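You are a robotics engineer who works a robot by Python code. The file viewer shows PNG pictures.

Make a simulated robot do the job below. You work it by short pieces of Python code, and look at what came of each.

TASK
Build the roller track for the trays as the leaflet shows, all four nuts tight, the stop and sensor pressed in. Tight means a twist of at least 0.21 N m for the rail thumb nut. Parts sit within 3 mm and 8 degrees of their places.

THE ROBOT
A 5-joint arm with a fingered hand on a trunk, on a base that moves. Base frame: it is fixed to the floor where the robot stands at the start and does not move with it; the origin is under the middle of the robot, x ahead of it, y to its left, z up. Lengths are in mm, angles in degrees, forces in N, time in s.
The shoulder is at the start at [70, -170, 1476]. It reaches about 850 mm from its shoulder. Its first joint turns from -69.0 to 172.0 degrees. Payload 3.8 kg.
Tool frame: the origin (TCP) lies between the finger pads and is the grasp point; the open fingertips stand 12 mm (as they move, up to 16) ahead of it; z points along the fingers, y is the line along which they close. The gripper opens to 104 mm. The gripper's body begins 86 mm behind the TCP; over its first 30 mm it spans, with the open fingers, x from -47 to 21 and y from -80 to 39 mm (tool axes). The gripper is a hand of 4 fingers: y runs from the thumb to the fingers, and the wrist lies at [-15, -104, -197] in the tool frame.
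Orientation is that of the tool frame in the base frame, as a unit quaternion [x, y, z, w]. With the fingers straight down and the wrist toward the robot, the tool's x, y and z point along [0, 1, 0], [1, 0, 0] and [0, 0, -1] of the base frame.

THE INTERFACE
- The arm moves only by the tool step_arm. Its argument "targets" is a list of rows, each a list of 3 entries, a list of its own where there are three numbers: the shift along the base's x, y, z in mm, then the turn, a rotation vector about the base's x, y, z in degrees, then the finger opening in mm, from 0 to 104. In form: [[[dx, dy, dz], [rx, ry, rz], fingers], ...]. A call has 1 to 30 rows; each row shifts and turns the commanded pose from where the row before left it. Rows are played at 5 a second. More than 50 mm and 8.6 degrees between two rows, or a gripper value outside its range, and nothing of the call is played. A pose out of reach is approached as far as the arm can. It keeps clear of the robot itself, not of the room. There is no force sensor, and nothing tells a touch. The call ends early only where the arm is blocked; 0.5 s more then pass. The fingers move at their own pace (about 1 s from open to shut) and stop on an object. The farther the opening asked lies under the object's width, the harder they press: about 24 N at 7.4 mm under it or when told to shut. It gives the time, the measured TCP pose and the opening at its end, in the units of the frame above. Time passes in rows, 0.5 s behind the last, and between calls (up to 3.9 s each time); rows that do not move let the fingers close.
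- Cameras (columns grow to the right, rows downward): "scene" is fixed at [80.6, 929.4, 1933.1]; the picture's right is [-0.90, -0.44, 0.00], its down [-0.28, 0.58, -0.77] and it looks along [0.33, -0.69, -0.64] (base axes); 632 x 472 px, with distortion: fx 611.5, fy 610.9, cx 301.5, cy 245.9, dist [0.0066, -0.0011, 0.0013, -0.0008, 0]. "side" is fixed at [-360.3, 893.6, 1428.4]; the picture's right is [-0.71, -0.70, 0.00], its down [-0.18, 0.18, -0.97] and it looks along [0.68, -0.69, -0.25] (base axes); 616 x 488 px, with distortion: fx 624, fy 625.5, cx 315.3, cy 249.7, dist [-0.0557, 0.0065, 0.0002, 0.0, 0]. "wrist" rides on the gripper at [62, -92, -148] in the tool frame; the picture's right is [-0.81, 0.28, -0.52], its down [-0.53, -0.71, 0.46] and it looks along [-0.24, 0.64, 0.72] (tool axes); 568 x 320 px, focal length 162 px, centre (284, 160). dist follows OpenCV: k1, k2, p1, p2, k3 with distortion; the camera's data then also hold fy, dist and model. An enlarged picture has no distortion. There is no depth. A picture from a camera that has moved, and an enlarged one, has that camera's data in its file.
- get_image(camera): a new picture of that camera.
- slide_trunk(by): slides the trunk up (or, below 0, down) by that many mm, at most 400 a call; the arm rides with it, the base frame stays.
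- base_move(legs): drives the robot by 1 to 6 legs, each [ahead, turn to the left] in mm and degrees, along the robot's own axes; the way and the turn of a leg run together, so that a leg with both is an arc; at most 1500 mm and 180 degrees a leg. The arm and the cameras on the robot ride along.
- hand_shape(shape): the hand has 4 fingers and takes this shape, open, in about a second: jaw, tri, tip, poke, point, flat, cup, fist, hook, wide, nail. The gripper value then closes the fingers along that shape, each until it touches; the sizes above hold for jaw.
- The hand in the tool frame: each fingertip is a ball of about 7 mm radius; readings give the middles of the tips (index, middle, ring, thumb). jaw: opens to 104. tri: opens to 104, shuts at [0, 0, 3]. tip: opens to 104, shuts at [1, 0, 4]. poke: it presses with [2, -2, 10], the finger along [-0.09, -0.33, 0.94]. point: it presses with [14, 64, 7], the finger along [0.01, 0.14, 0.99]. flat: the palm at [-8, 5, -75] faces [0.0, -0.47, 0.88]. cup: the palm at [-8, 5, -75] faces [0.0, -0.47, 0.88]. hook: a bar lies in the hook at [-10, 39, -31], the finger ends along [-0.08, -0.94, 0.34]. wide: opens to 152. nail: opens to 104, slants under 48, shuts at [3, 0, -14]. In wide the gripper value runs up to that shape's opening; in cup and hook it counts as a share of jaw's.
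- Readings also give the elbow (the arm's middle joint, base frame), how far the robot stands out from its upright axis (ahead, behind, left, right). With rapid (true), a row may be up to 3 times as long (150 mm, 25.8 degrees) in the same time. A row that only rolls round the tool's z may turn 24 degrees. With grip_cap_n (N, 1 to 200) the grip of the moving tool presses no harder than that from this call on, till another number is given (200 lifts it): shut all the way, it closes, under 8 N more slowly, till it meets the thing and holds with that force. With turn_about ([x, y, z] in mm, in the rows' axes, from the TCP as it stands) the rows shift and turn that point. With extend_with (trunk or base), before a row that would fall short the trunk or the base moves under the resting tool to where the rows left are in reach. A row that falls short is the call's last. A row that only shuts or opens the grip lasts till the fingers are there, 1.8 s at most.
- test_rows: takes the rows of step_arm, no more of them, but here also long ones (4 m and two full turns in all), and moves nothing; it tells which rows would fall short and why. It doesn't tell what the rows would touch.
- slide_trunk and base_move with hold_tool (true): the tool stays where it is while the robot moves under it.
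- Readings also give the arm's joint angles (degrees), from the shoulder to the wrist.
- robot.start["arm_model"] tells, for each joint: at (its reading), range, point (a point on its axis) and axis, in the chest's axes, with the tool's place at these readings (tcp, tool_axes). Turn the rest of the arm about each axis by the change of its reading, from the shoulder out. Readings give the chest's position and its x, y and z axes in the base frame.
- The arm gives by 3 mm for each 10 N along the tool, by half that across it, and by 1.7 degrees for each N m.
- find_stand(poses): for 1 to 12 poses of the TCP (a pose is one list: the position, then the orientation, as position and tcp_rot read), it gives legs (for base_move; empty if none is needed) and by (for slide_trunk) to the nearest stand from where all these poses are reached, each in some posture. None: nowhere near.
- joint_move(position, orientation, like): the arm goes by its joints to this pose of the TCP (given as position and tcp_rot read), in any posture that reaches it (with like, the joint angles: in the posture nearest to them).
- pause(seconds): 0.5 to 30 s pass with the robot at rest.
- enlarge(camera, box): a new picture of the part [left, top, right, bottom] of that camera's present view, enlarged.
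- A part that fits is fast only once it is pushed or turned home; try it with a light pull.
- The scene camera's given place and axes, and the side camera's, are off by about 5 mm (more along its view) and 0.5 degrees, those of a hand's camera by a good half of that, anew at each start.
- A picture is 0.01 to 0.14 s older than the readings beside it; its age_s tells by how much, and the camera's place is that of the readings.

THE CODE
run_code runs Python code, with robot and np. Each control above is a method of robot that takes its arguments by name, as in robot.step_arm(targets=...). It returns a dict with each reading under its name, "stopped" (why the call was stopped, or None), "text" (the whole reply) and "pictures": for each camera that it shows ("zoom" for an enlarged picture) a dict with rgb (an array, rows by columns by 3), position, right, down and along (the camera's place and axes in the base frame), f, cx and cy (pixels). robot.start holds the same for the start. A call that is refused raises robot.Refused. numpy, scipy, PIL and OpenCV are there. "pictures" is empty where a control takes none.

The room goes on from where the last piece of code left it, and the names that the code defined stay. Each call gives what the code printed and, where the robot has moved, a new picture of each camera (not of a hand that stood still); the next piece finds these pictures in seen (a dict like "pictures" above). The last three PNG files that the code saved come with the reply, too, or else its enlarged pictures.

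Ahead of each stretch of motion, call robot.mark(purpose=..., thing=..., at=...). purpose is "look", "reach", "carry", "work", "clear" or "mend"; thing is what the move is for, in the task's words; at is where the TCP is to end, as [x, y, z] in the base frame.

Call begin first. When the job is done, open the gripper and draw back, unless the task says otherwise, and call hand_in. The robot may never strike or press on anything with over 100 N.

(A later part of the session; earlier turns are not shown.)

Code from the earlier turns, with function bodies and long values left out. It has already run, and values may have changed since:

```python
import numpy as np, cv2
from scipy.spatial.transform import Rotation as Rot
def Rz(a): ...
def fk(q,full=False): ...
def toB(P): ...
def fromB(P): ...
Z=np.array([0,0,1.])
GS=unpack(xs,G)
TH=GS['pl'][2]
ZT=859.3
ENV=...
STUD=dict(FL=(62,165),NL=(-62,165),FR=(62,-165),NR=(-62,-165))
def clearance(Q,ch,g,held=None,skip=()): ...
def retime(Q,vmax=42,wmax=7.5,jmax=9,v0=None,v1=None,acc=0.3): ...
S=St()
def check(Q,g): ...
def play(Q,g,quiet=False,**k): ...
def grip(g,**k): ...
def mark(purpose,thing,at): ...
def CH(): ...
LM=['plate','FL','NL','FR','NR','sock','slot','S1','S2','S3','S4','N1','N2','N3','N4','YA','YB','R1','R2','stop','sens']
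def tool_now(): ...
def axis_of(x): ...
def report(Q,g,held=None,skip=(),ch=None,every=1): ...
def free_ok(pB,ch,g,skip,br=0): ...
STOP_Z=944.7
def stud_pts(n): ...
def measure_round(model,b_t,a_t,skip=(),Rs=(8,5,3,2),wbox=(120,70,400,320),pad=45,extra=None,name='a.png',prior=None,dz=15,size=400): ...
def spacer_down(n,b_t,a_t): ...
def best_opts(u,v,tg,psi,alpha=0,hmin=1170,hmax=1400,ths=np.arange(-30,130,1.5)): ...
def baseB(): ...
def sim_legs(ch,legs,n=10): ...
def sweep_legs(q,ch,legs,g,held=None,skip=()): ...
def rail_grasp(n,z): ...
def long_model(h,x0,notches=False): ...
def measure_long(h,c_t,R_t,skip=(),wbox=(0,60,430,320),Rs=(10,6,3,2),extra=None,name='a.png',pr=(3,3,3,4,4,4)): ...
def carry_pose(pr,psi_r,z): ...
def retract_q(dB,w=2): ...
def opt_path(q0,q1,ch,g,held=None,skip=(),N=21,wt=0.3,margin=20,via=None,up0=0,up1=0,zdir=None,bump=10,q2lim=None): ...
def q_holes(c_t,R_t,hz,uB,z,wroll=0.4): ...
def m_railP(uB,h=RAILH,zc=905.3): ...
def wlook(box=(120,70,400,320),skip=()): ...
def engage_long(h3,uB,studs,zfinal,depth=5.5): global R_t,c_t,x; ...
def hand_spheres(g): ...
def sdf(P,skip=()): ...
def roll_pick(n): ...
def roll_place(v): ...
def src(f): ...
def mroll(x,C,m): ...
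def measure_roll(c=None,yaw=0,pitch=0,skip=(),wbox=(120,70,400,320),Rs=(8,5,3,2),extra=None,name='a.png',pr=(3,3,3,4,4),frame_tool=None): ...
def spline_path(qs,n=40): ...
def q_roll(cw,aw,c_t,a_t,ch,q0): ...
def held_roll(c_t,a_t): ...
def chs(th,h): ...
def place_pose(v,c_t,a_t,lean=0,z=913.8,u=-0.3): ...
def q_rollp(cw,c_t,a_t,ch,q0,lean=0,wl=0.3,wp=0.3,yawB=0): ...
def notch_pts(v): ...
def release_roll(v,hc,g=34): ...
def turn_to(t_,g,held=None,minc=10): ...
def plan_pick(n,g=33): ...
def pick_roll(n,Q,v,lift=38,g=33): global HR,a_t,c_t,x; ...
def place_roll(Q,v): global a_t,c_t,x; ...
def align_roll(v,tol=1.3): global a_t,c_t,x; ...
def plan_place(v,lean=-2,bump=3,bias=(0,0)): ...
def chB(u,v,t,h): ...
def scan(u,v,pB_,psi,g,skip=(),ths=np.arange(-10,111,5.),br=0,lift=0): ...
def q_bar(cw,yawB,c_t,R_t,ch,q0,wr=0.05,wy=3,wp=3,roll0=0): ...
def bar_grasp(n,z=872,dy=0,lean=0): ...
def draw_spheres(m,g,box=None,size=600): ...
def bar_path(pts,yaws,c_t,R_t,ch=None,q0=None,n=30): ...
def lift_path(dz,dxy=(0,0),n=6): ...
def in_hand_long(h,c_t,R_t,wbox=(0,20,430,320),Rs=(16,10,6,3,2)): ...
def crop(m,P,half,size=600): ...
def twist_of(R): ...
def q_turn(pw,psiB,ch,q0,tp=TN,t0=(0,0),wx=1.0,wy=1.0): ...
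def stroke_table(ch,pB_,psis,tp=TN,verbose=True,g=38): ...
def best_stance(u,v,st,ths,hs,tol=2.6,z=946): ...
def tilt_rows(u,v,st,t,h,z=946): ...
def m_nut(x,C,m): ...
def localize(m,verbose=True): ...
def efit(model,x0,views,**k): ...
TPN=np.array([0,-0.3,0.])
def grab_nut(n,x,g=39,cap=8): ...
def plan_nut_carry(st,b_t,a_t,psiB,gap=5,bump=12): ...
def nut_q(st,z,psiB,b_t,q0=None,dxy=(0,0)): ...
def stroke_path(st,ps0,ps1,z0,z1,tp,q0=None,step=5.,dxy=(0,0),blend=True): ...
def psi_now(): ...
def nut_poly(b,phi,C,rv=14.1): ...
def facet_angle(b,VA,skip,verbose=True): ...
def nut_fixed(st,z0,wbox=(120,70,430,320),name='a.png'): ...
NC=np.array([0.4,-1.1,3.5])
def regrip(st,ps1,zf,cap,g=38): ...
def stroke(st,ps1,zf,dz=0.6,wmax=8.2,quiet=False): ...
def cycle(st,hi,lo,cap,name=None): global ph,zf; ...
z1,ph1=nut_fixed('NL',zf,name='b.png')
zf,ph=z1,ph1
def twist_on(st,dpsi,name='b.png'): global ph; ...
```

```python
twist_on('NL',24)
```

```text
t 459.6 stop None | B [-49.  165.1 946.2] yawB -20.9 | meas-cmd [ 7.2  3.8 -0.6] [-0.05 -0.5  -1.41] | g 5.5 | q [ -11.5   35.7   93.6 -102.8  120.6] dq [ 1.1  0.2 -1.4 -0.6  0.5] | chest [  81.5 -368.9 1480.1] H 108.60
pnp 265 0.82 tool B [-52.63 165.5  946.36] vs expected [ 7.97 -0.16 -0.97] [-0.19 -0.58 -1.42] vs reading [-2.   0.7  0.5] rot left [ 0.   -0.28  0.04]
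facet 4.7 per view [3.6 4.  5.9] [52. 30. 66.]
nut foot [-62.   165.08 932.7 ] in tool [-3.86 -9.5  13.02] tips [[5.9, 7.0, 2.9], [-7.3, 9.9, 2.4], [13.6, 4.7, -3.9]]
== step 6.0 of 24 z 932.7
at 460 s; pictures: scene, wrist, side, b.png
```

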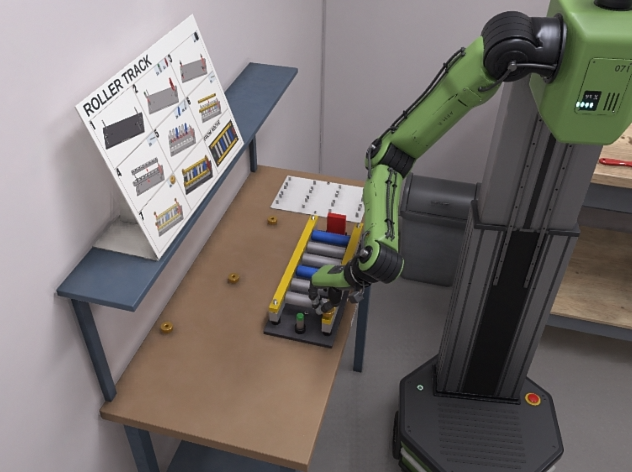

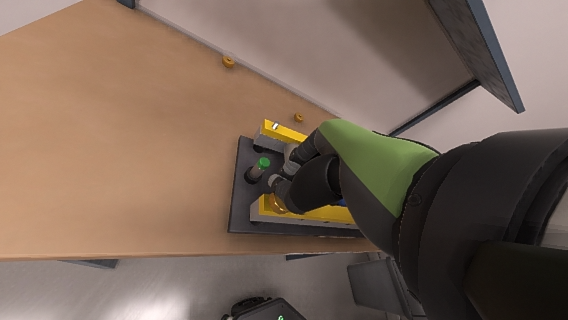

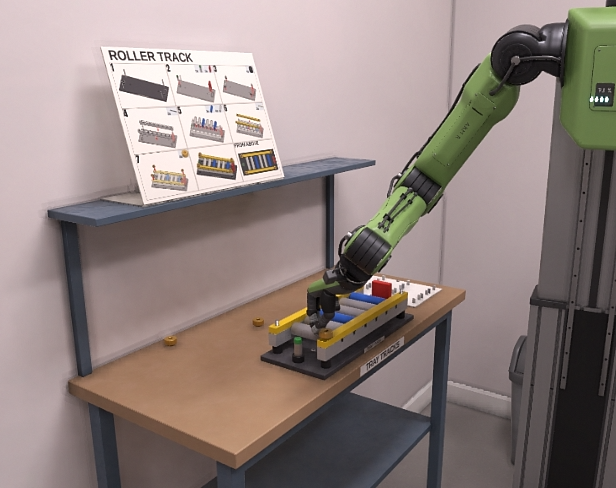

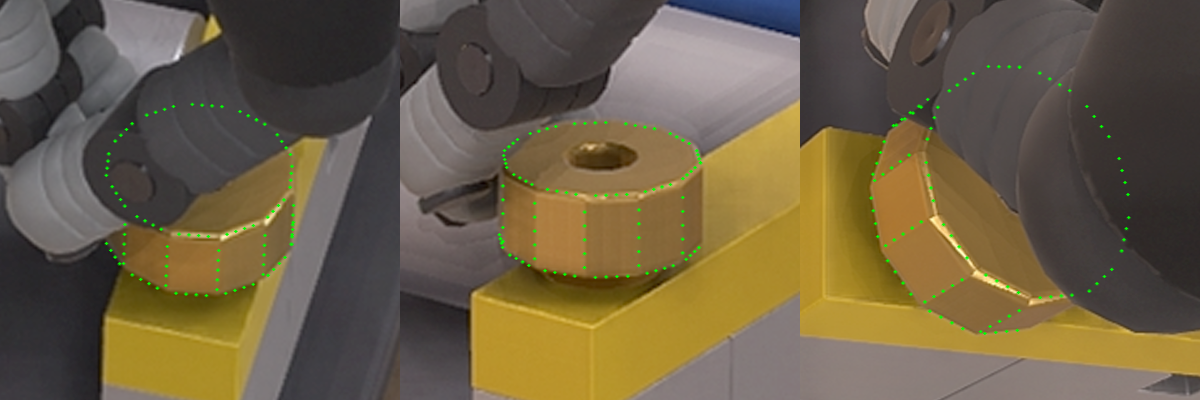

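```python
S.q=S.log[-1]['q'].copy(); lk=S.looks[-2]; p,R=fk(lk['q']); S.che=(lk['pt']-CH()[1]@p,CH()[1]); print(toB(tool_now()[0]),psi_now())
zf=933.1
mark('mend','nut',fromB([-62,165,947]))
grip(0,grip_cap_n=2)
Q=retime(lift_path(20),vmax=8); play(Q,np.r_[np.zeros(len(Q)-2),20],grip_cap_n=6)
print(S.tips.tolist())
z1,ph1=nut_fixed('NL',zf,name='b.png')
```

```text
[-60.60225946 165.66565432 947.32490941] -19.466832250556635
t 460.3 stop None | B [-49.8 164.5 947.1] yawB -21.2 | meas-cmd [7.2 1.1 0.7] [-0.35 -0.71 -1.77] | g 3.1 | q [ -11.6   35.7   93.6 -103.1  120.7] dq [ 1.   0.2 -1.4 -0.9  0.6] | chest [  80.9 -367.6 1479.3] H 108.62
tips [[8.3, 8.3, 4.1], [-8.9, 8.3, 4.1], [-25.7, -4.3, -65.7], [14.7, 4.5, -3.6]]
t 462.0 stop None | B [-57.3 165.6 966.6] yawB -21.0 | meas-cmd [ 0.6  1.3 -0.3] [-0.19 -0.22 -1.74] | g 15.1 | q [ -12.1   36.6   97.6 -106.7  120.8] dq [ 1.  -0.3 -1.1 -0.8  0.5] | chest [  78.9 -368.1 1479. ] H 108.66
[[9.3, 16.2, 3.8], [-7.4, 15.9, 4.9], [-24.7, -6.8, -56.7], [-0.2, -16.2, 3.3]]
pnp 289 0.81 tool B [-58.09 164.48 965.51] vs expected [ 2.52 -1.19 -1.8 ] [-0.27 -0.32 -1.45] vs reading [ 1.1 -0.2 -0.8] rot left [-0.   -0.08  0.01]
facet 6.0 per view [5.8 4.  6.7] [62. 25. 89.]
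nut foot [-61.86 165.11 933.25] in tool [-1.15 -6.64 31.78] tips [[9.3, 16.2, 3.8], [-7.4, 15.9, 4.9], [-0.2, -16.2, 3.3]]
at 462 s; pictures: scene, wrist, side, b.png
```

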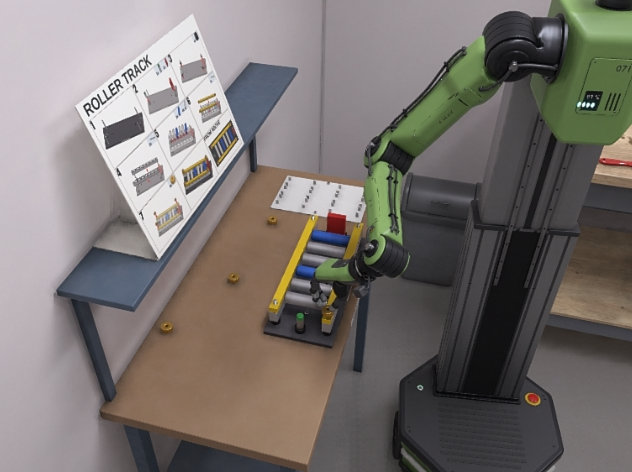

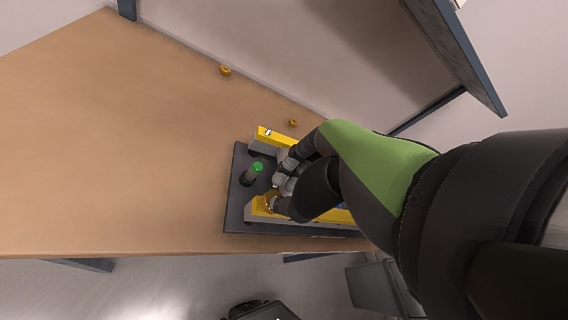

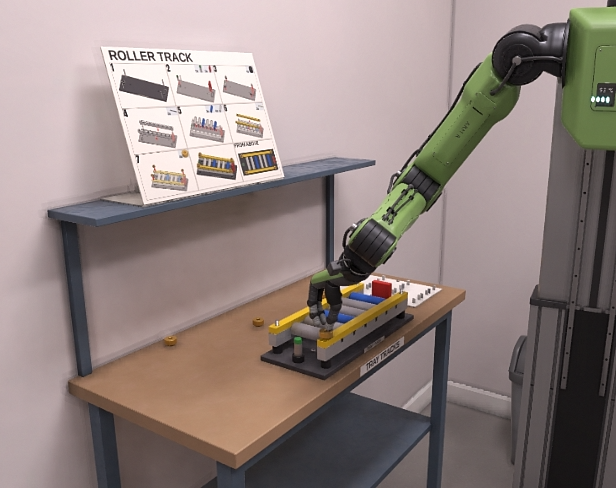

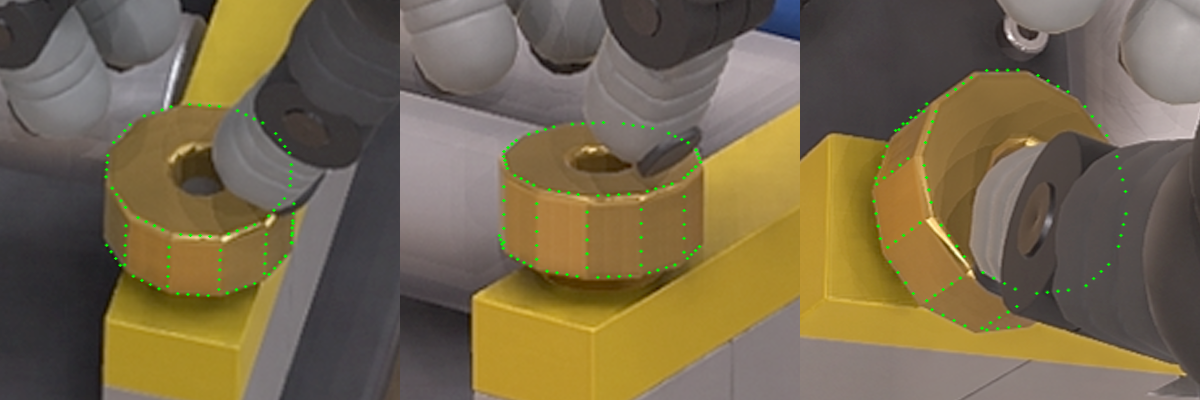

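```python
ph=ph1
def come_down(st,ps1,zf,cap,g=38):
    ps=psi_now(); p,R=tool_now(); z0=(p+R@NC)[2]
    Qa=stroke_path(st,ps,ps+(ps1-ps)*0.55,z0,z0-2,NC); Qb=stroke_path(st,ps+(ps1-ps)*0.55,ps1,z0-2,zf+10,NC,q0=Qa[-1],blend=False)
    Qr=retime(np.vstack([Qa,Qb[1:]]),wmax=8,acc=0.4); Q=np.vstack([Qr,Qr[-1:]])
    play(Q,np.r_[np.full(len(Q)-2,g),0],grip_cap_n=cap)
come_down('NL',52,zf,14)
z1,ph=nut_fixed('NL',zf,name='c.png')
mark('work','nut',fromB([-62,165,947]))
twist_on('NL',26)
```

```text
t 465.9 stop None | B [-57.7 165.7 949.9] yawB 52.0 | meas-cmd [ 2.3 -0.9  1.4] [-0.03  0.16 -0.02] | g 19.7 | q [-41.1  54.7 104.3 -47.4  89.9] dq [-0.9  1.   0.4  0.3  1.3] | chest [  78.2 -367.2 1480.9] H 108.65
pnp 113 0.75 tool B [-59.63 164.94 948.84] vs expected [ 1.41 -0.63  2.23] [-0.04  0.29 -0.06] vs reading [-0.1 -0.  -0.8] rot left [-0.08  0.04 -0.  ]
facet 5.2 per view [5.5 3.2 5.4] [46.  9. 71.]
nut foot [-61.95 165.05 933.23] in tool [ 1.81 -1.6  15.6 ] tips [[9.1, 17.0, 5.0], [-9.0, 16.2, 3.0], [0.6, -19.8, 2.6]]
t 467.8 stop None | B [-59.3 166.8 948.8] yawB 26.2 | meas-cmd [-1.1  1.8 -0. ] [-0.08 -0.1   0.29] | g 17.9 | q [-31.1  45.7 105.3 -71.   98.2] dq [ 0.2 -0.1  0.3 -0.4 -0.5] | chest [  77.8 -366.8 1480.9] H 108.66
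pnp 151 0.73 tool B [-62.02 165.76 948.92] vs expected [-2.07  1.85  0.06] [0.15 0.15 0.55] vs reading [-0.8 -0.4  0.4] rot left [ 0.04 -0.05  0.  ]
facet 3.9 per view [3.3 4.1 4.2] [50. 40. 53.]
nut foot [-61.86 164.93 933.09] in tool [-0.9  -0.56 15.82] tips [[9.6, 15.4, 3.5], [-9.4, 17.3, 3.4], [-3.4, -18.5, 2.9]]
== step 1.4 of 26 z 933.09
at 468 s; pictures: scene, wrist, side, c.png, b.png
```

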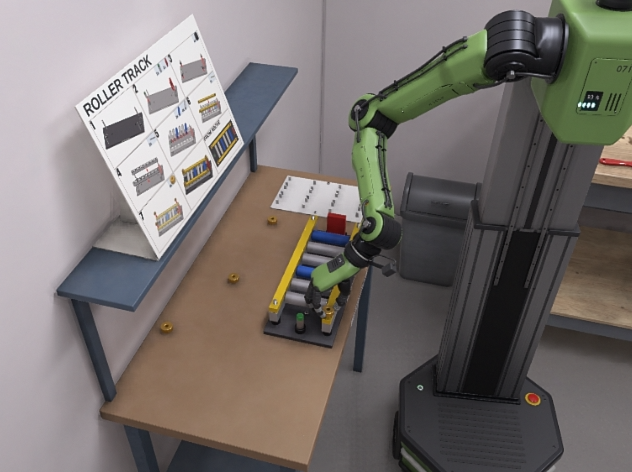

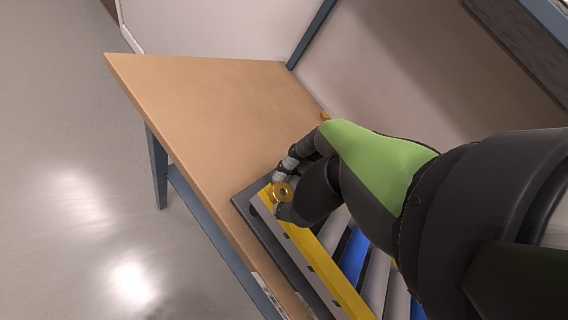

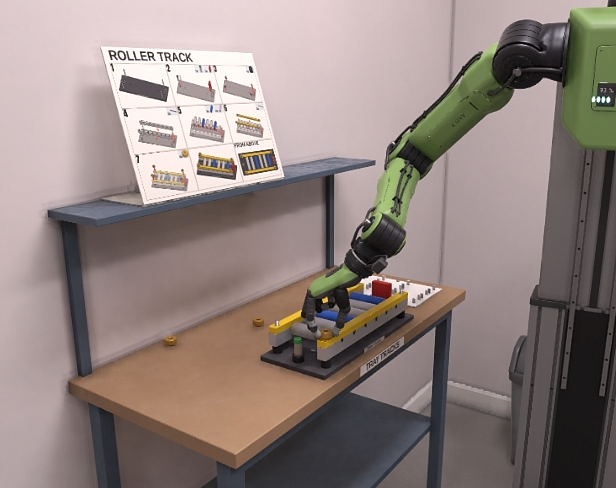

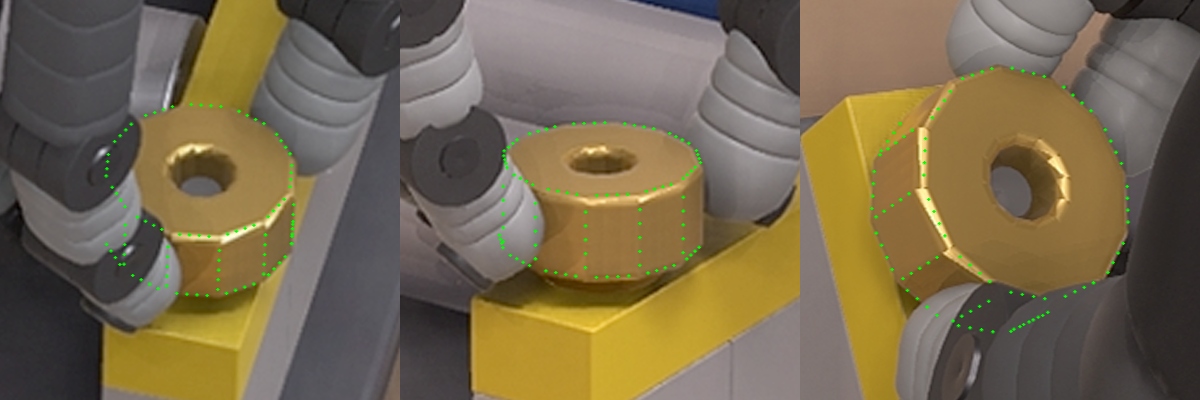

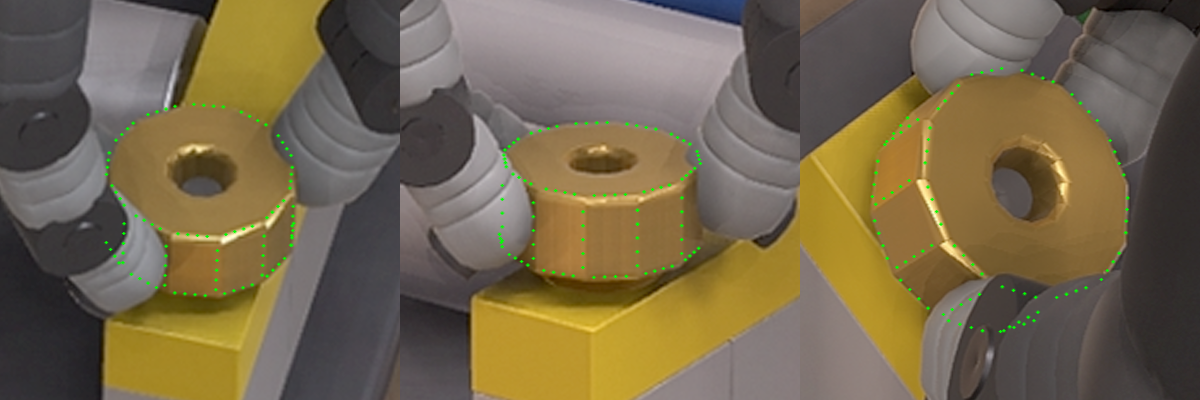

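```python
def let_go(st,g=38):
    R0,p0=S.Rv.copy(),S.pv.copy(); mark('clear','nut',tool_now()[0]+[0,0,40]); grip(g)
    z1,ph1=nut_fixed(st,zf,name='b.png'); dr=np.degrees(Rot.from_matrix(S.Rv@R0.T).as_rotvec())
    print('== spring back',dr.round(2),'->',round(-dr[2]/1.7,2),'N m; shift',(Rz(-TH)@(S.pv-p0)).round(2),'facet',round(ph1,1),'was',round(ph,1))
let_go('NL')
ENV['nutNL']=(np.array([-62,165,941.1]),np.array([0,0,8]),0,14)
u,v=baseB()[0]
for t in (57,60,63):
    tilt_rows(u,v,(62,-165),t,1480)
    print('   N4',[(p_,q.round().tolist(),round(c)) for p_,q,m_,c in free_ok([191.6,-207.8,873],chB(u,v,t,1480),38,('N4','bench'))])
```

```text
t 469.3 stop None | B [-57.5 164.2 948.9] yawB 25.8 | meas-cmd [ 2.9 -0.7 -0.2] [-0.43 -0.47 -0.64] | g 37.0 | q [-30.9  45.6 105.2 -71.4  98.2] dq [ 0.4 -0.2  0.1 -1.2 -0.2] | chest [  78.  -367.7 1480.9] H 108.64
tips [[9.3, 26.7, 2.9], [-8.2, 25.8, 3.1], [-24.9, -6.4, -55.5], [0.0, -27.1, 3.1]]
pnp 152 0.74 tool B [-61.13 163.82 948.27] vs expected [ 0.89 -1.95 -0.66] [-0.36 -0.36 -0.62] vs reading [-1.9 -0.  -0.3] rot left [ 0.04 -0.05  0.  ]
facet 5.6 per view [5.7 4.4 6.1] [54. 40. 84.]
nut foot [-61.9  165.02 933.35] in tool [ 1.48 -0.49 14.91] tips [[9.3, 26.7, 2.9], [-8.2, 25.8, 3.1], [0.0, -27.1, 3.1]]
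== spring back [-0.4  -0.31 -0.62] -> 0.36 N m; shift [ 0.89 -1.95 -0.66] facet 5.6 was 3.9
th57 h1480 psi -69.. -0.4/+0.1 +0.7/-0.1 +1.4/-0.1 +1.5/-0.0 +1.3/+0.1 +0.7/+0.1 -0.2/-0.0 -1.2/-0.2 -2.3/-0.3 -3.5/-0.4 -4.8/-0.7 -6.4/-1.3 -8.3/-2.9 -10.6/-6.0 X X
   N4 [(np.float64(-32.0), [3.0, 37.0, 55.0, -56.0, 88.0], 59)]
th60 h1480 psi -66.. -3.2/+0.8 -2.0/+0.3 -1.2/+0.1 -0.8/+0.0 -0.7/+0.0 -0.9/-0.0 -1.2/-0.0 -1.5/-0.0 -1.8/+0.0 -2.1/+0.0 -2.6/-0.0 -3.5/-0.4 -5.0/-1.5 -7.2/-3.9 -9.1/-8.5 X
   N4 [(np.float64(-59.0), [12.0, 36.0, 41.0, -68.0, 106.0], 70)]
th63 h1480 psi -63.. -5.8/+1.5 -4.5/+0.9 -3.5/+0.5 -2.9/+0.3 -2.4/+0.2 -2.0/+0.2 -1.6/+0.2 -1.1/+0.1 -0.5/+0.1 +0.1/-0.0 +0.4/-0.0 +0.1/+0.0 -1.2/-0.3 -3.4/-1.9 -5.6/-5.7 X
   N4 []
at 469 s; pictures: scene, wrist, side, b.png
```

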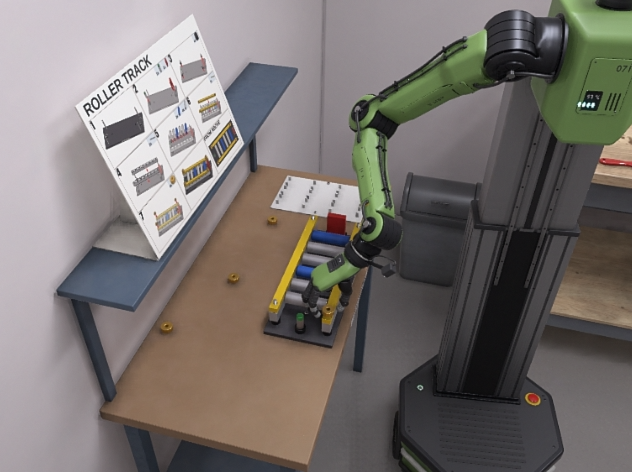

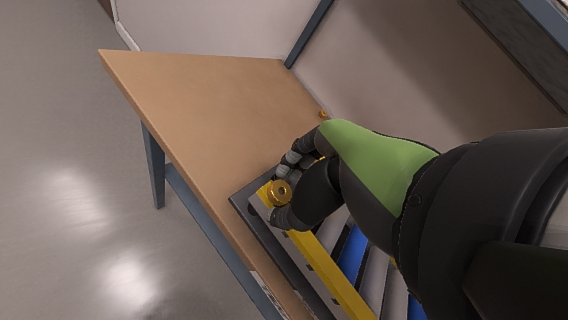

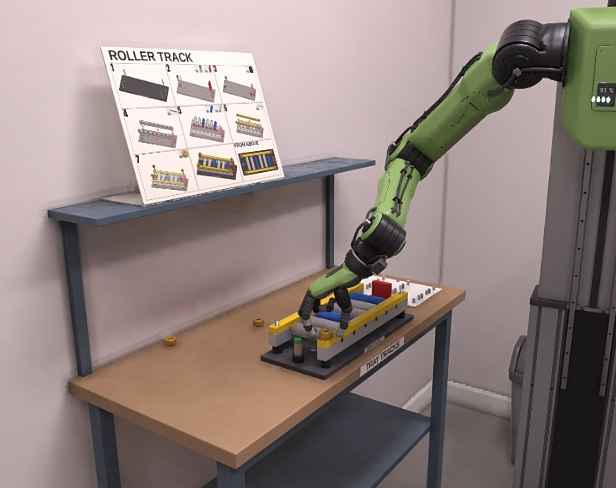

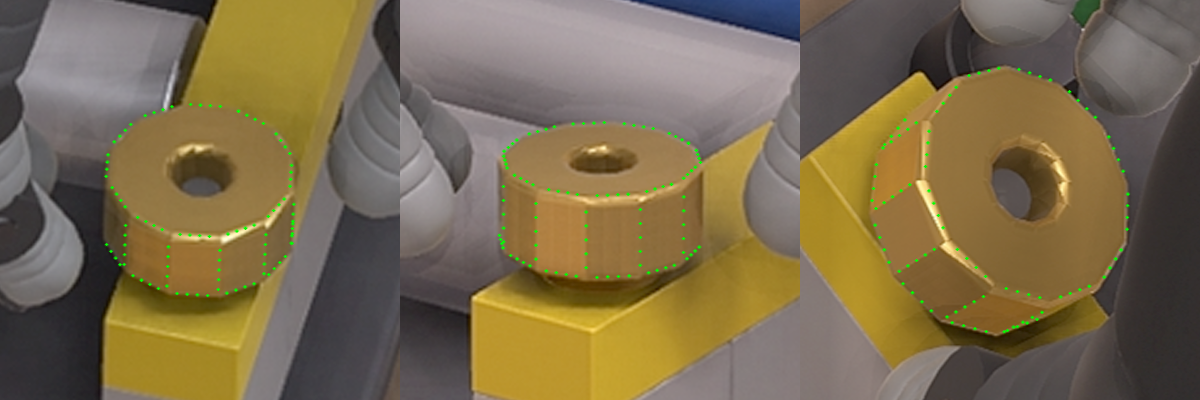

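```python
Q=retime(lift_path(36)); play(Q,38)
mark('reach','nut',[*GS['N4'],873]); turn_to(60,38)
mw=wlook((0,60,430,320)); print(baseB(),CH()[0])
tilt_rows(*baseB()[0],(62,-165),round(baseB()[1],1),1480)
def nut_pick_pose(n,psiB):
    c=np.array([*GS[n],ZT+13.5]); q,r=q_turn(c,psiB,CH(),np.array([5,36,55,-56,88.]),tp=TPN); return c,q,r
for ps in range(-70,-10,10):
    c,q,r=nut_pick_pose('N4',ps); print(ps,q.round(),r.round(1),clearance(q[None],CH(),38,None,('N4','bench')))
o=stroke_table(CH(),[62,-165,943.1],np.arange(-70,71,10.),tp=NC,g=36)
```

```text
t 470.6 stop None | B [-58.4 165.4 983.6] yawB 25.8 | meas-cmd [ 0.9  1.  -0.8] [-0.1  -0.02 -0.15] | g 36.9 | q [-34.3  50.7 112.2 -76.5 103.4] dq [ 0.2 -0.1  0.1 -0.3  0. ] | chest [  78.  -367.7 1480.9] H 108.65
sweep (27.1, 'stop', 0, 12, 9) ends [-493. -182. 1481.] 60.0 tcp [[29.0, 1.0], [60.0, -183.0]]
t 472.9 stop None | B [  63.1 -174.3  984.1] yawB -12.4 | meas-cmd [ 0.7  1.9 -0.3] [ 0.05 -0.05 -0.24] | g 36.9 | q [-34.2  50.8 112.1 -76.4 103.4] dq [ 0.3 -0.  -0.  -0.2  0. ] | chest [  78.  -367.2 1480.9] H 70.48
pnp 257 0.75 tool B [  61.41 -176.29  983.23] vs expected [ 1.07  0.31 -1.01] [ 0.19 -0.16 -0.11] vs reading [ 0.4 -1.2 -0.6] rot left [ 0.01 -0.18  0.01]
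(array([-493.23605366, -181.62838177]), np.float64(60.5670881846699)) [  76.27070004 -368.19244092 1480.5662661 ]
th60.6 h1480 psi -65.. -3.7/+0.9 -2.5/+0.4 -1.7/+0.2 -1.3/+0.1 -1.1/+0.0 -1.2/+0.0 -1.3/+0.0 -1.5/+0.0 -1.6/+0.1 -1.7/+0.1 -2.0/+0.0 -2.7/-0.3 -4.2/-1.2 -6.4/-3.5 -8.4/-7.8 X
-70 [ 20.  36.  30. -69. 112.] [-0.  -0.   0.   0.   0.4  0.1] (76.2, 'barF', 0, 21)
-60 [ 12.  36.  40. -68. 107.] [ 0.   0.  -0.  -0.  -0.4 -0.1] (69.8, 'FR', 0, 22)
-50 [  7.  37.  47. -65. 102.] [ 0.   0.  -0.  -0.  -1.  -0.1] (62.3, 'FR', 0, 22)
-40 [  2.  38.  53. -61.  97.] [-0.   0.  -0.  -0.  -1.5 -0.1] (56.8, 'FR', 0, 22)
-30 [ -3.  39.  57. -55.  92.] [-0.   0.  -0.  -0.  -2.2 -0.2] (53.4, 'FR', 0, 22)
-20 [ -7.  40.  59. -48.  87.] [-0.   0.  -0.  -0.  -3.  -0.4] (52.5, 'FR', 0, 22)
  psi -70.0 q [  -6.   33.   89. -108.  127.] tilt [-4.2  1.2] ok (14.6, 'rP-120', 0, 12)
  psi -60.0 q [ -10.   34.   93. -103.  121.] tilt [-2.8  0.6] ok (15.8, 'railF', 0, 12)
  psi -50.0 q [-14.  36.  96. -98. 115.] tilt [-1.7  0.2] ok (16.8, 'railF', 0, 12)
  psi -40.0 q [-18.  38.  99. -92. 109.] tilt [-1.1  0.1] ok (17.6, 'railF', 0, 6)
  psi -30.0 q [-22.  40. 101. -85. 104.] tilt [-0.8  0. ] ok (17.8, 'railF', 0, 6)
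  psi -20.0 q [-26.  42. 103. -78.  99.] tilt [-0.8  0. ] ok (13.6, 'stop', 0, 13)
  psi -10.0 q [-29.  45. 104. -70.  95.] tilt [-1. -0.] ok (8.9, 'stop', 0, 13)
  psi 0.0 q [-33.  48. 104. -61.  91.] tilt [-1.2  0. ] ok (5.0, 'stop', 0, 13)
  psi 10.0 q [-37.  51. 104. -52.  87.] tilt [-1.4  0. ] ok (3.0, 'stop', 0, 13)
  psi 20.0 q [-40.  54. 103. -43.  83.] tilt [-1.6  0. ] ok (3.8, 'stop', 0, 13)
  psi 30.0 q [-42.  56. 101. -33.  79.] tilt [-1.9  0. ] ok (5.6, 'stop', 0, 13)
  psi 40.0 q [-44.  59.  98. -24.  74.] tilt [-2.7 -0.2] ok (8.0, 'stop', 0, 13)
  psi 50.0 q [-45.  60.  95. -14.  67.] tilt [-4.  -0.9] ok (11.1, 'stop', 0, 13)
  psi 60.0 q [-46.  60.  92.  -5.  59.] tilt [-6.  -2.7] ok (14.8, 'railF', 0, 12)
  psi 70.0 q [-46.  60.  90.   2.  49.] tilt [-8.2 -6.3] ok (14.2, 'railF', 0, 12)
at 473 s; pictures: scene, wrist, side, 4260_zoom.png, 4261_zoom.png, 4262_zoom.png
```

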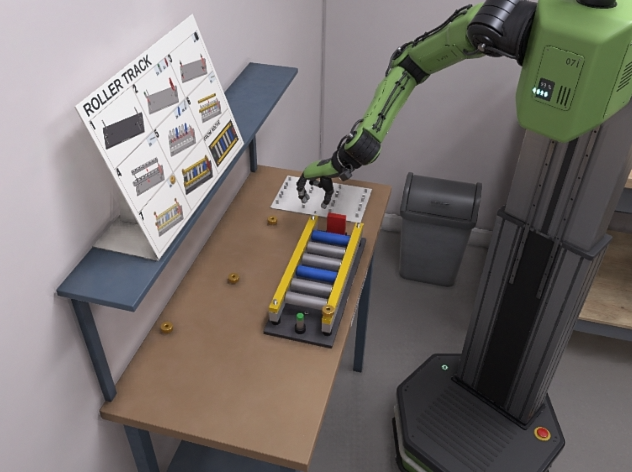

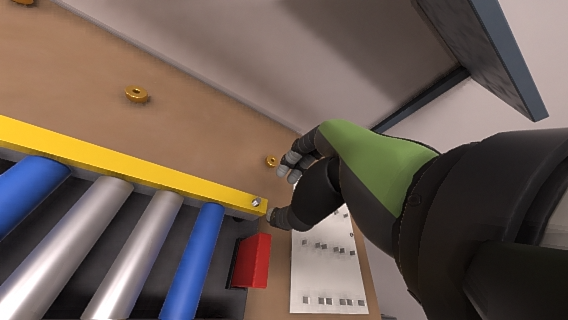

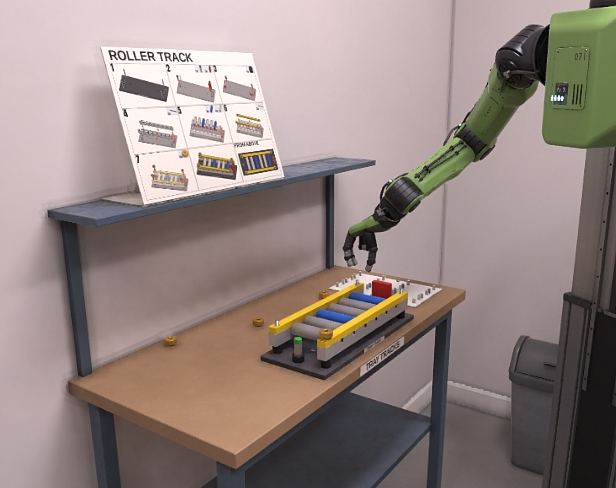

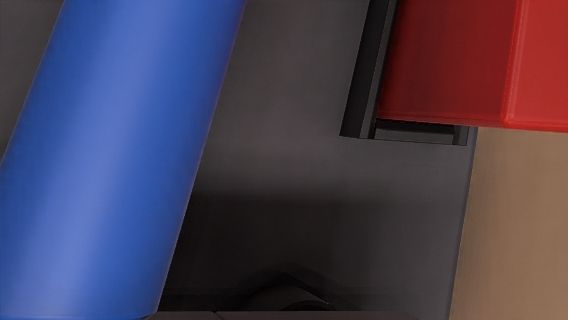

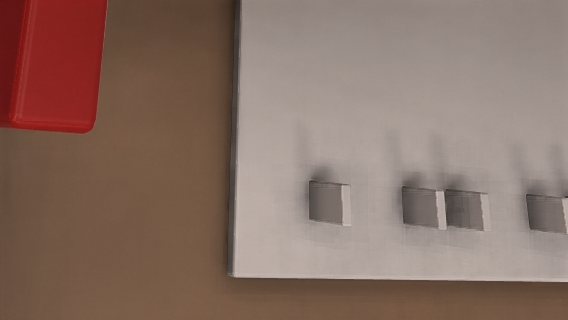

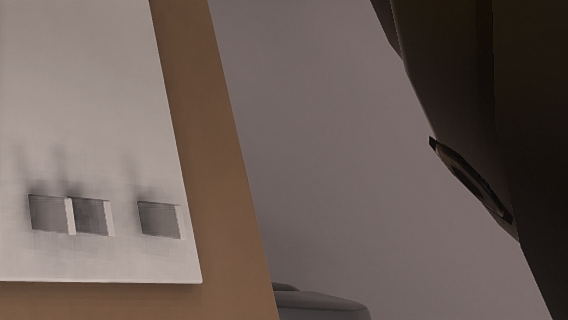

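```python
def reach_nut(n,psiB,g=39,hover=26,margin=20,**k):
    c,qg,r=nut_pick_pose(n,psiB); qh,r=q_turn(c+[0,0,hover],psiB,CH(),qg,tp=TPN); print('hover',qh.round(),r.round(1))
    Q=retime(opt_path2(S.q,qh,CH(),g,wt=0.4,up1=25,margin=margin,bump=0,**k)); report(Q,g,every=2); c=clearance(Q,CH(),g); t=check(Q,g); print(c,t)
    assert c[0]>10 and t.startswith('every'); return Q
def see_nut(n):
    p,R=tool_now(); mw=wlook((120,70,430,320))
    return measure_round(m_nut,S.Rn.T@(np.array([*GS[n],ZT])-S.pn),S.Rn.T@Z,skip=(n,),dz=10,pad=60,wbox=(120,70,430,320))
Q=reach_nut('N4',-45); play(Q,39)
x,b_t,a_t=see_nut('N4')
```

```text
hover [  1.  39.  59. -70. 101.] [-0.   0.  -0.  -0.  -3.5 -0.3]
   [  61. -176.  983.] yaw -12 tilt 4 q [-34.  51. 112. -76. 103.] clear 26 stop 12
   [  90. -182.  974.] yaw -16 tilt 5 q [-30.  49. 105. -75. 103.] clear 17 FR 12
   [ 144. -192.  951.] yaw -26 tilt 7 q [-19.  46.  90. -74. 101.] clear 38 FR 14
   [ 184. -204.  926.] yaw -37 tilt 6 q [ -8.  43.  73. -72. 101.] clear 42 N4 12
   [ 192. -208.  903.] yaw -44 tilt 4 q [ -1.  40.  61. -70. 101.] clear 19 N4 12
   [ 192. -208.  899.] yaw -45 tilt 4 q [  1.  39.  59. -70. 101.] clear 15 N4 12
(14.9, 'N4', 9, 12) every row is in reach
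t 475.7 stop None | B [ 193.5 -206.7  899.7] yawB -44.9 | meas-cmd [-1.2  0.5  2.4] [ 0.1  -0.08  0.07] | g 38.1 | q [  0.3  39.5  59.8 -70.2 101.6] dq [-0.2  0.   0.6 -0.3  0.1] | chest [  79.2 -367.7 1479.2] H 70.53
pnp 18 0.72 PnP doubtful 1.5 0.07 -> keeping the model pose
pnp 18 0.72 PnP doubtful 1.5 0.07 -> keeping the model pose
fit med 0.49 used [45, 50, 52] [46, 50, 52]
foot B [ 192.19 -209.23  859.1 ] lean B [-0.35  2.21] in tool [-0.39 -1.27 39.7 ] [ 0.018  0.03  -0.999] change [-0.58  1.46  0.29]
at 476 s; pictures: scene, wrist, side, a.png
```

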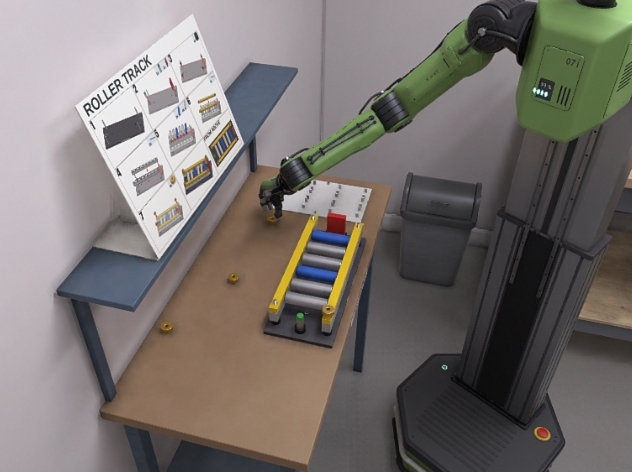

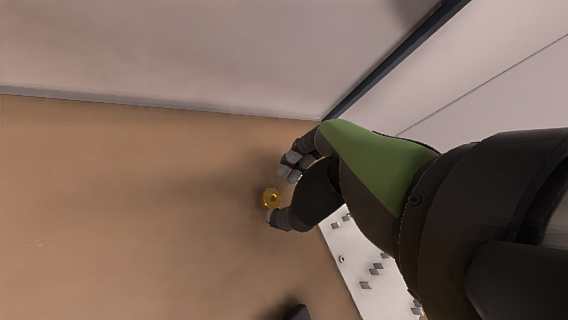

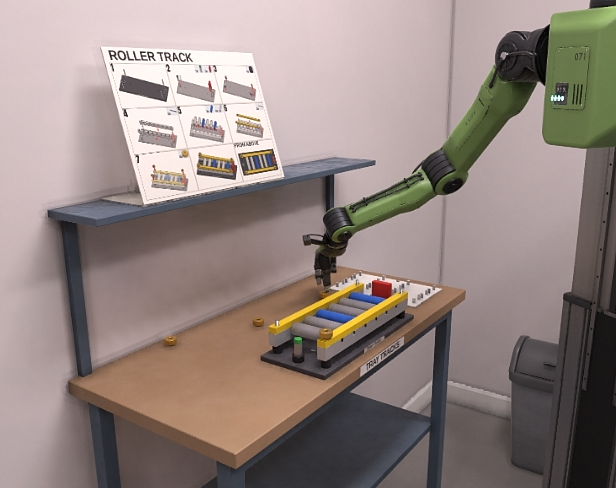

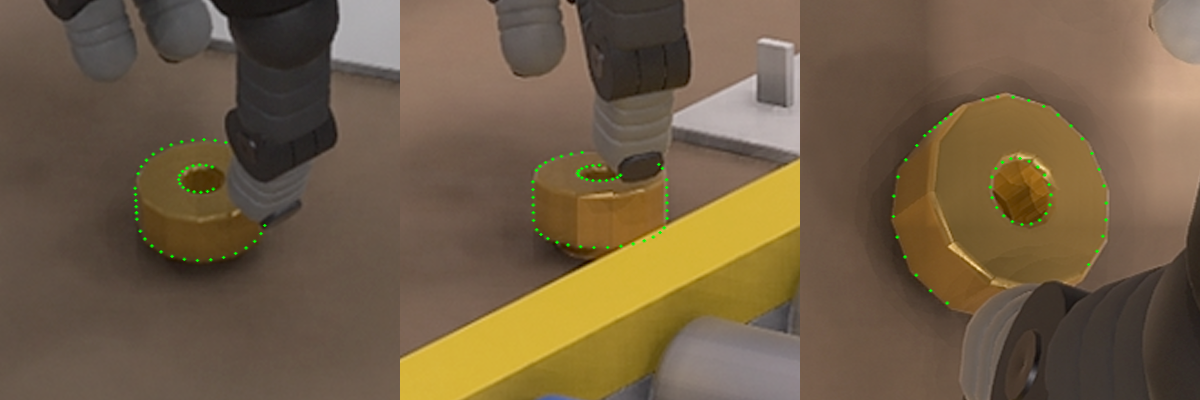

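```python
def grab_nut(n,x,psiB,g=39,cap=8):
    ctr=x[:3]+axis_of(x)*10; cg=np.array([*ctr[:2],x[2]+13.8]); p,R=tool_now(); z0=(p+R@TPN)[2]; Q=[S.q]
    for dz in (0.6*(z0-cg[2]),0.3*(z0-cg[2]),0): Q.append(q_turn(cg+[0,0,dz],psiB,CH(),Q[-1],tp=TPN)[0])
    Q=retime(np.array(Q),vmax=12); play(Q,g,grip_cap_n=cap,quiet=True); grip(0); del ENV[n]; LM.remove(n)
    p,R=tool_now(); return R.T@(np.array([*cg[:2],x[2]])-p)*[1,0,1]+[0,-1.2,0],R.T@Z
b_t,a_t=grab_nut('N4',x,-45); print(b_t,a_t)
def plan_nut_carry(st,b_t,a_t,psiB,gap=6,bump=12,margin=16):
    held=np.array([[*(b_t+a_t*10+[i,j,0]),7.0] for i,j in ((7,0),(-7,0),(0,7),(0,-7))]+[[*(b_t+a_t*8),8]]); dst=fromB([*STUD[st],STOP_Z+gap])
    o=stroke_table(CH(),[*STUD[st],STOP_Z+gap+10],np.arange(psiB-120,psiB+1,10.),verbose=False); q1,r=q_turn(dst,psiB,CH(),o[-1][0],tp=b_t); print('end',q1.round(),r.round(2))
    Q=retime(opt_path2(S.q,q1,CH(),24,held=held,up0=30,up1=14,margin=margin,wt=0.4,bump=bump,N=25),vmax=32); report(Q,24,held); t=check(Q,0); print(t)
    assert t.startswith('every') and clearance(Q[2:-2],CH(),24,held)[0]>6; return Q
Q=plan_nut_carry('FR',b_t,a_t,45)
mark('carry','nut',fromB([62,-165,951])); play(Q,0)
x,b_t,a_t=measure_round(m_nut,b_t,a_t,dz=5,pad=70,extra=stud_pts('FR'),wbox=(120,70,430,320)); print(S.tips.tolist())
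```

```text
t 478.8 stop None | B [ 194.3 -207.8  872.2] yawB -45.0 | meas-cmd [-1.1  0.4  0.8] [-0.12  0.08 -0.04] | g 22.7 | q [  3.8  37.7  50.8 -63.6  99.9] dq [-0.2  0.   0.6 -0.5  0.1] | chest [  79.2 -367.7 1479.2] H 70.53
tips [[9.1, 16.9, 3.9], [-9.0, 16.2, 2.9], [-25.4, -6.8, -61.8], [0.1, -20.3, 3.2]]
[ 0.0277924  -1.2        13.79173082] [-0.00225441  0.0225399  -0.9997434 ]
end [-49.  66. 100. -20.  78.] [-0.   -0.01  0.01 -0.   -1.04  0.03]
   [ 192. -209.  873.] yaw -45 tilt 1 q [  4.  38.  50. -63. 100.] clear 0 bench 29
   [ 192. -209.  880.] yaw -45 tilt 2 q [  4.  38.  52. -65. 100.] clear 6 bench 29
   [ 195. -209.  895.] yaw -44 tilt 4 q [  2.  39.  56. -69.  99.] clear 22 bench 29
   [ 211. -214.  914.] yaw -41 tilt 5 q [  0.  42.  59. -68.  98.] clear 41 bench 29
   [ 228. -221.  928.] yaw -34 tilt 8 q [ -4.  44.  62. -63.  96.] clear 54 bench 29
   [ 236. -226.  936.] yaw -27 tilt 9 q [ -8.  47.  65. -58.  94.] clear 63 bench 29
   [ 238. -228.  942.] yaw -20 tilt 10 q [-12.  49.  68. -53.  93.] clear 66 shelf 24
   [ 235. -229.  947.] yaw -13 tilt 11 q [-16.  51.  71. -48.  91.] clear 69 shelf 24
   [ 229. -227.  952.] yaw -5 tilt 11 q [-21.  53.  74. -44.  90.] clear 74 shelf 24
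   [ 218. -223.  955.] yaw 2 tilt 11 q [-25.  55.  77. -40.  88.] clear 79 shelf 24
   [ 204. -218.  958.] yaw 9 tilt 11 q [-29.  57.  80. -37.  86.] clear 84 bench 29
   [ 186. -211.  959.] yaw 16 tilt 10 q [-33.  59.  84. -33.  85.] clear 86 bench 29
   [ 164. -202.  960.] yaw 23 tilt 9 q [-37.  61.  87. -30.  83.] clear 71 barF 14
   [ 138. -192.  961.] yaw 30 tilt 7 q [-41.  63.  91. -27.  82.] clear 52 barF 12
   [ 110. -181.  962.] yaw 37 tilt 5 q [-44.  64.  95. -24.  80.] clear 28 barF 12
   [  86. -172.  963.] yaw 41 tilt 3 q [-47.  65.  98. -22.  79.] clear 13 FR 25
   [  70. -167.  964.] yaw 44 tilt 1 q [-48.  66.  99. -21.  79.] clear 6 FR 29
   [  63. -164.  965.] yaw 45 tilt 1 q [-49.  66. 100. -20.  78.] clear 6 FR 29
every row is in reach
t 482.7 stop None | B [  65.3 -163.5  964.3] yawB 44.9 | meas-cmd [-0.3  0.2  1.3] [-0.03  0.17 -0.13] | g 19.2 | q [-48.9  66.4 100.6 -21.   78.6] dq [-0.1  0.2  0.5 -0.5  0.3] | chest [  79.3 -367.6 1479.2] H 70.53
pnp 350 0.54 tool B [  62.4  -162.71  963.24] vs expected [-0.29  1.65 -1.28] [ 0.03 -0.13 -0.04] vs reading [-1.4  1.3 -0.8] rot left [ 0. -0. -0.]
fit med 0.36 used [48, 47, 44] [48, 47, 44]
foot B [  60.19 -163.16  951.  ] lean B [-0.55  1.73] in tool [ 1.25 -2.12 12.19] [ 0.027  0.034 -0.999] change [ 1.22 -0.92 -1.6 ]
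[[9.2, 15.1, 4.5], [-8.9, 16.0, 3.8], [-25.4, -4.9, -64.2], [-1.2, -20.4, 3.1]]
at 483 s; pictures: scene, wrist, side, a.png
```

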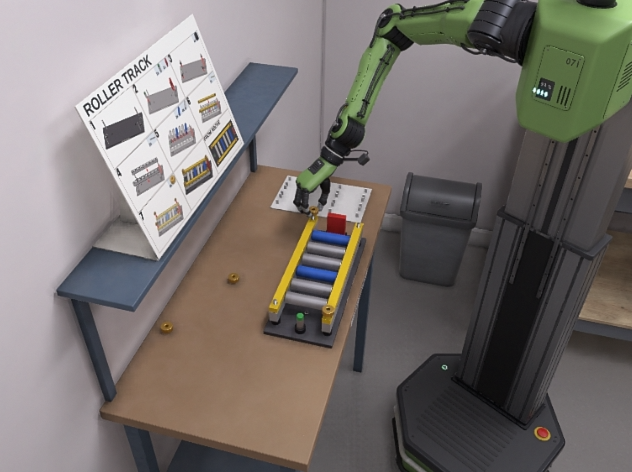

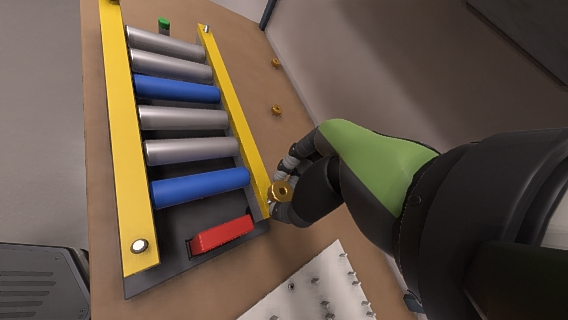

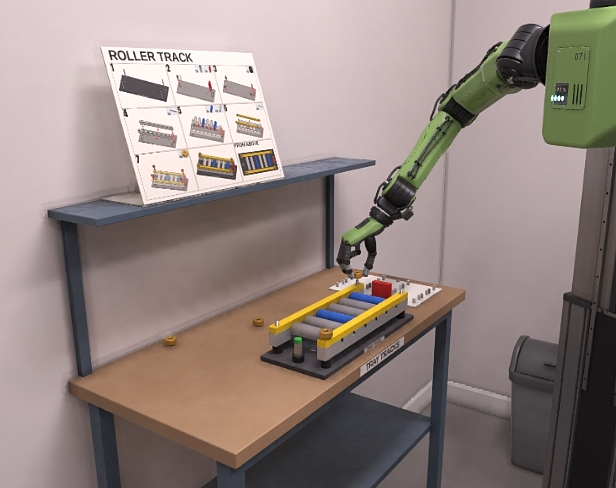

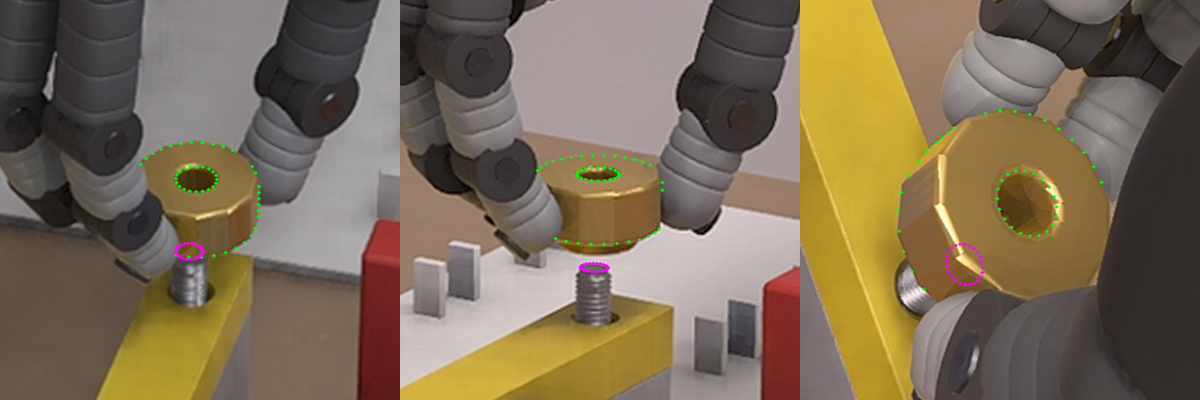

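```python
def nut_onto(st,x,b_t,a_t,zend=940.5):
    psi=psi_now(); e=toB(x[:3])[:2]-STUD[st]; Q=[S.q]
    for z,d in ((STOP_Z+4,e*0.3),(STOP_Z+2,e*0),(STOP_Z+0.5,e*0),(STOP_Z-1.8,e*0),(zend,e*0)): Q.append(nut_q(st,z,psi,b_t,Q[-1],d))
    play(np.array(Q),0)
    x,b2,a2=measure_round(m_nut,b_t,a_t,dz=5,pad=70,skip=(st,),wbox=(120,70,430,320)); print(S.tips.tolist())
    ok=x[2]<zend+1.6 and np.linalg.norm(toB(x[:3])[:2]-STUD[st])<1.2 and np.linalg.norm(x[3:5])<6
    print('on stud',ok); return ok,x,b2,a2
def first_stroke(st,x,b_t,a_t,lo):
    global zf,ph
    psi=psi_now(); cn=b_t+a_t*8; Q=[S.q]
    for z in (x[2]-1.8,936.9): Q.append(nut_q(st,z+8,psi,cn,Q[-1]))
    Qs=retime(stroke_path(st,psi,lo,936.9+8,935.9+8,cn,q0=Q[-1],blend=False),wmax=8,acc=0.35)
    mark('work','nut',fromB([*STUD[st],947])); play(np.vstack([Q,Qs[1:]]),0)
    zf,ph=nut_fixed(st,936.8,name='b.png')
ok,x,b_t,a_t=nut_onto('FR',x,b_t,a_t)
if ok: first_stroke('FR',x,b_t,a_t,-75)
```

```text
t 484.0 stop None | B [  66.5 -164.4  954.2] yawB 44.9 | meas-cmd [ 0.9 -0.1  1.2] [ 0.16  0.25 -0.02] | g 20.7 | q [-46.6  62.4  98.  -19.1  74.3] dq [-0.2  0.3 -0.2  0.5  0.5] | chest [  79.2 -367.7 1479.2] H 70.53
pnp 324 0.6 tool B [  63.99 -165.93  952.79] vs expected [-0.  -1.2  0. ] [0.25 0.43 0.03] vs reading [-0.5 -1.  -1.1] rot left [ 0.04 -0.03 -0.01]
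fit med 0.43 used [52, 53, 45] [53, 53, 45]
foot B [  62.1  -165.82  940.29] lean B [-0.09 -0.5 ] in tool [ 1.34 -1.77 12.44] [ 0.001  0.033 -0.999] change [0.09 0.36 0.25]
[[8.3, 17.2, 3.3], [-8.9, 16.0, 3.8], [-25.4, -4.9, -64.2], [-0.9, -20.2, 3.1]]
on stud True
t 488.5 stop None | B [  62.1 -165.2  949.1] yawB -74.8 | meas-cmd [-0.3  0.4  0.4] [-0.04  0.36  0.24] | g 20.6 | q [  -3.8   32.2   87.1 -111.7  129.7] dq [ 0.3 -0.1 -0.2 -0.2 -0.5] | chest [  78.8 -367.7 1479.2] H 70.53
pnp 169 0.75 tool B [  59.69 -166.31  948.01] vs expected [-1.15  0.11 -0.4 ] [-0.21  0.51  0.18] vs reading [-0.5 -0.5 -0.8] rot left [ 0.07  0.07 -0.02]
facet 24.5 per view [24.4 24.  24.9] [54. 46. 69.]
nut foot [  61.86 -164.88  936.67] in tool [ 2.22 -1.86 11.27] tips [[8.6, 17.1, 4.4], [-8.9, 16.0, 3.8], [0.2, -19.4, 2.8]]
at 488 s; pictures: scene, wrist, side, a.png, b.png
```

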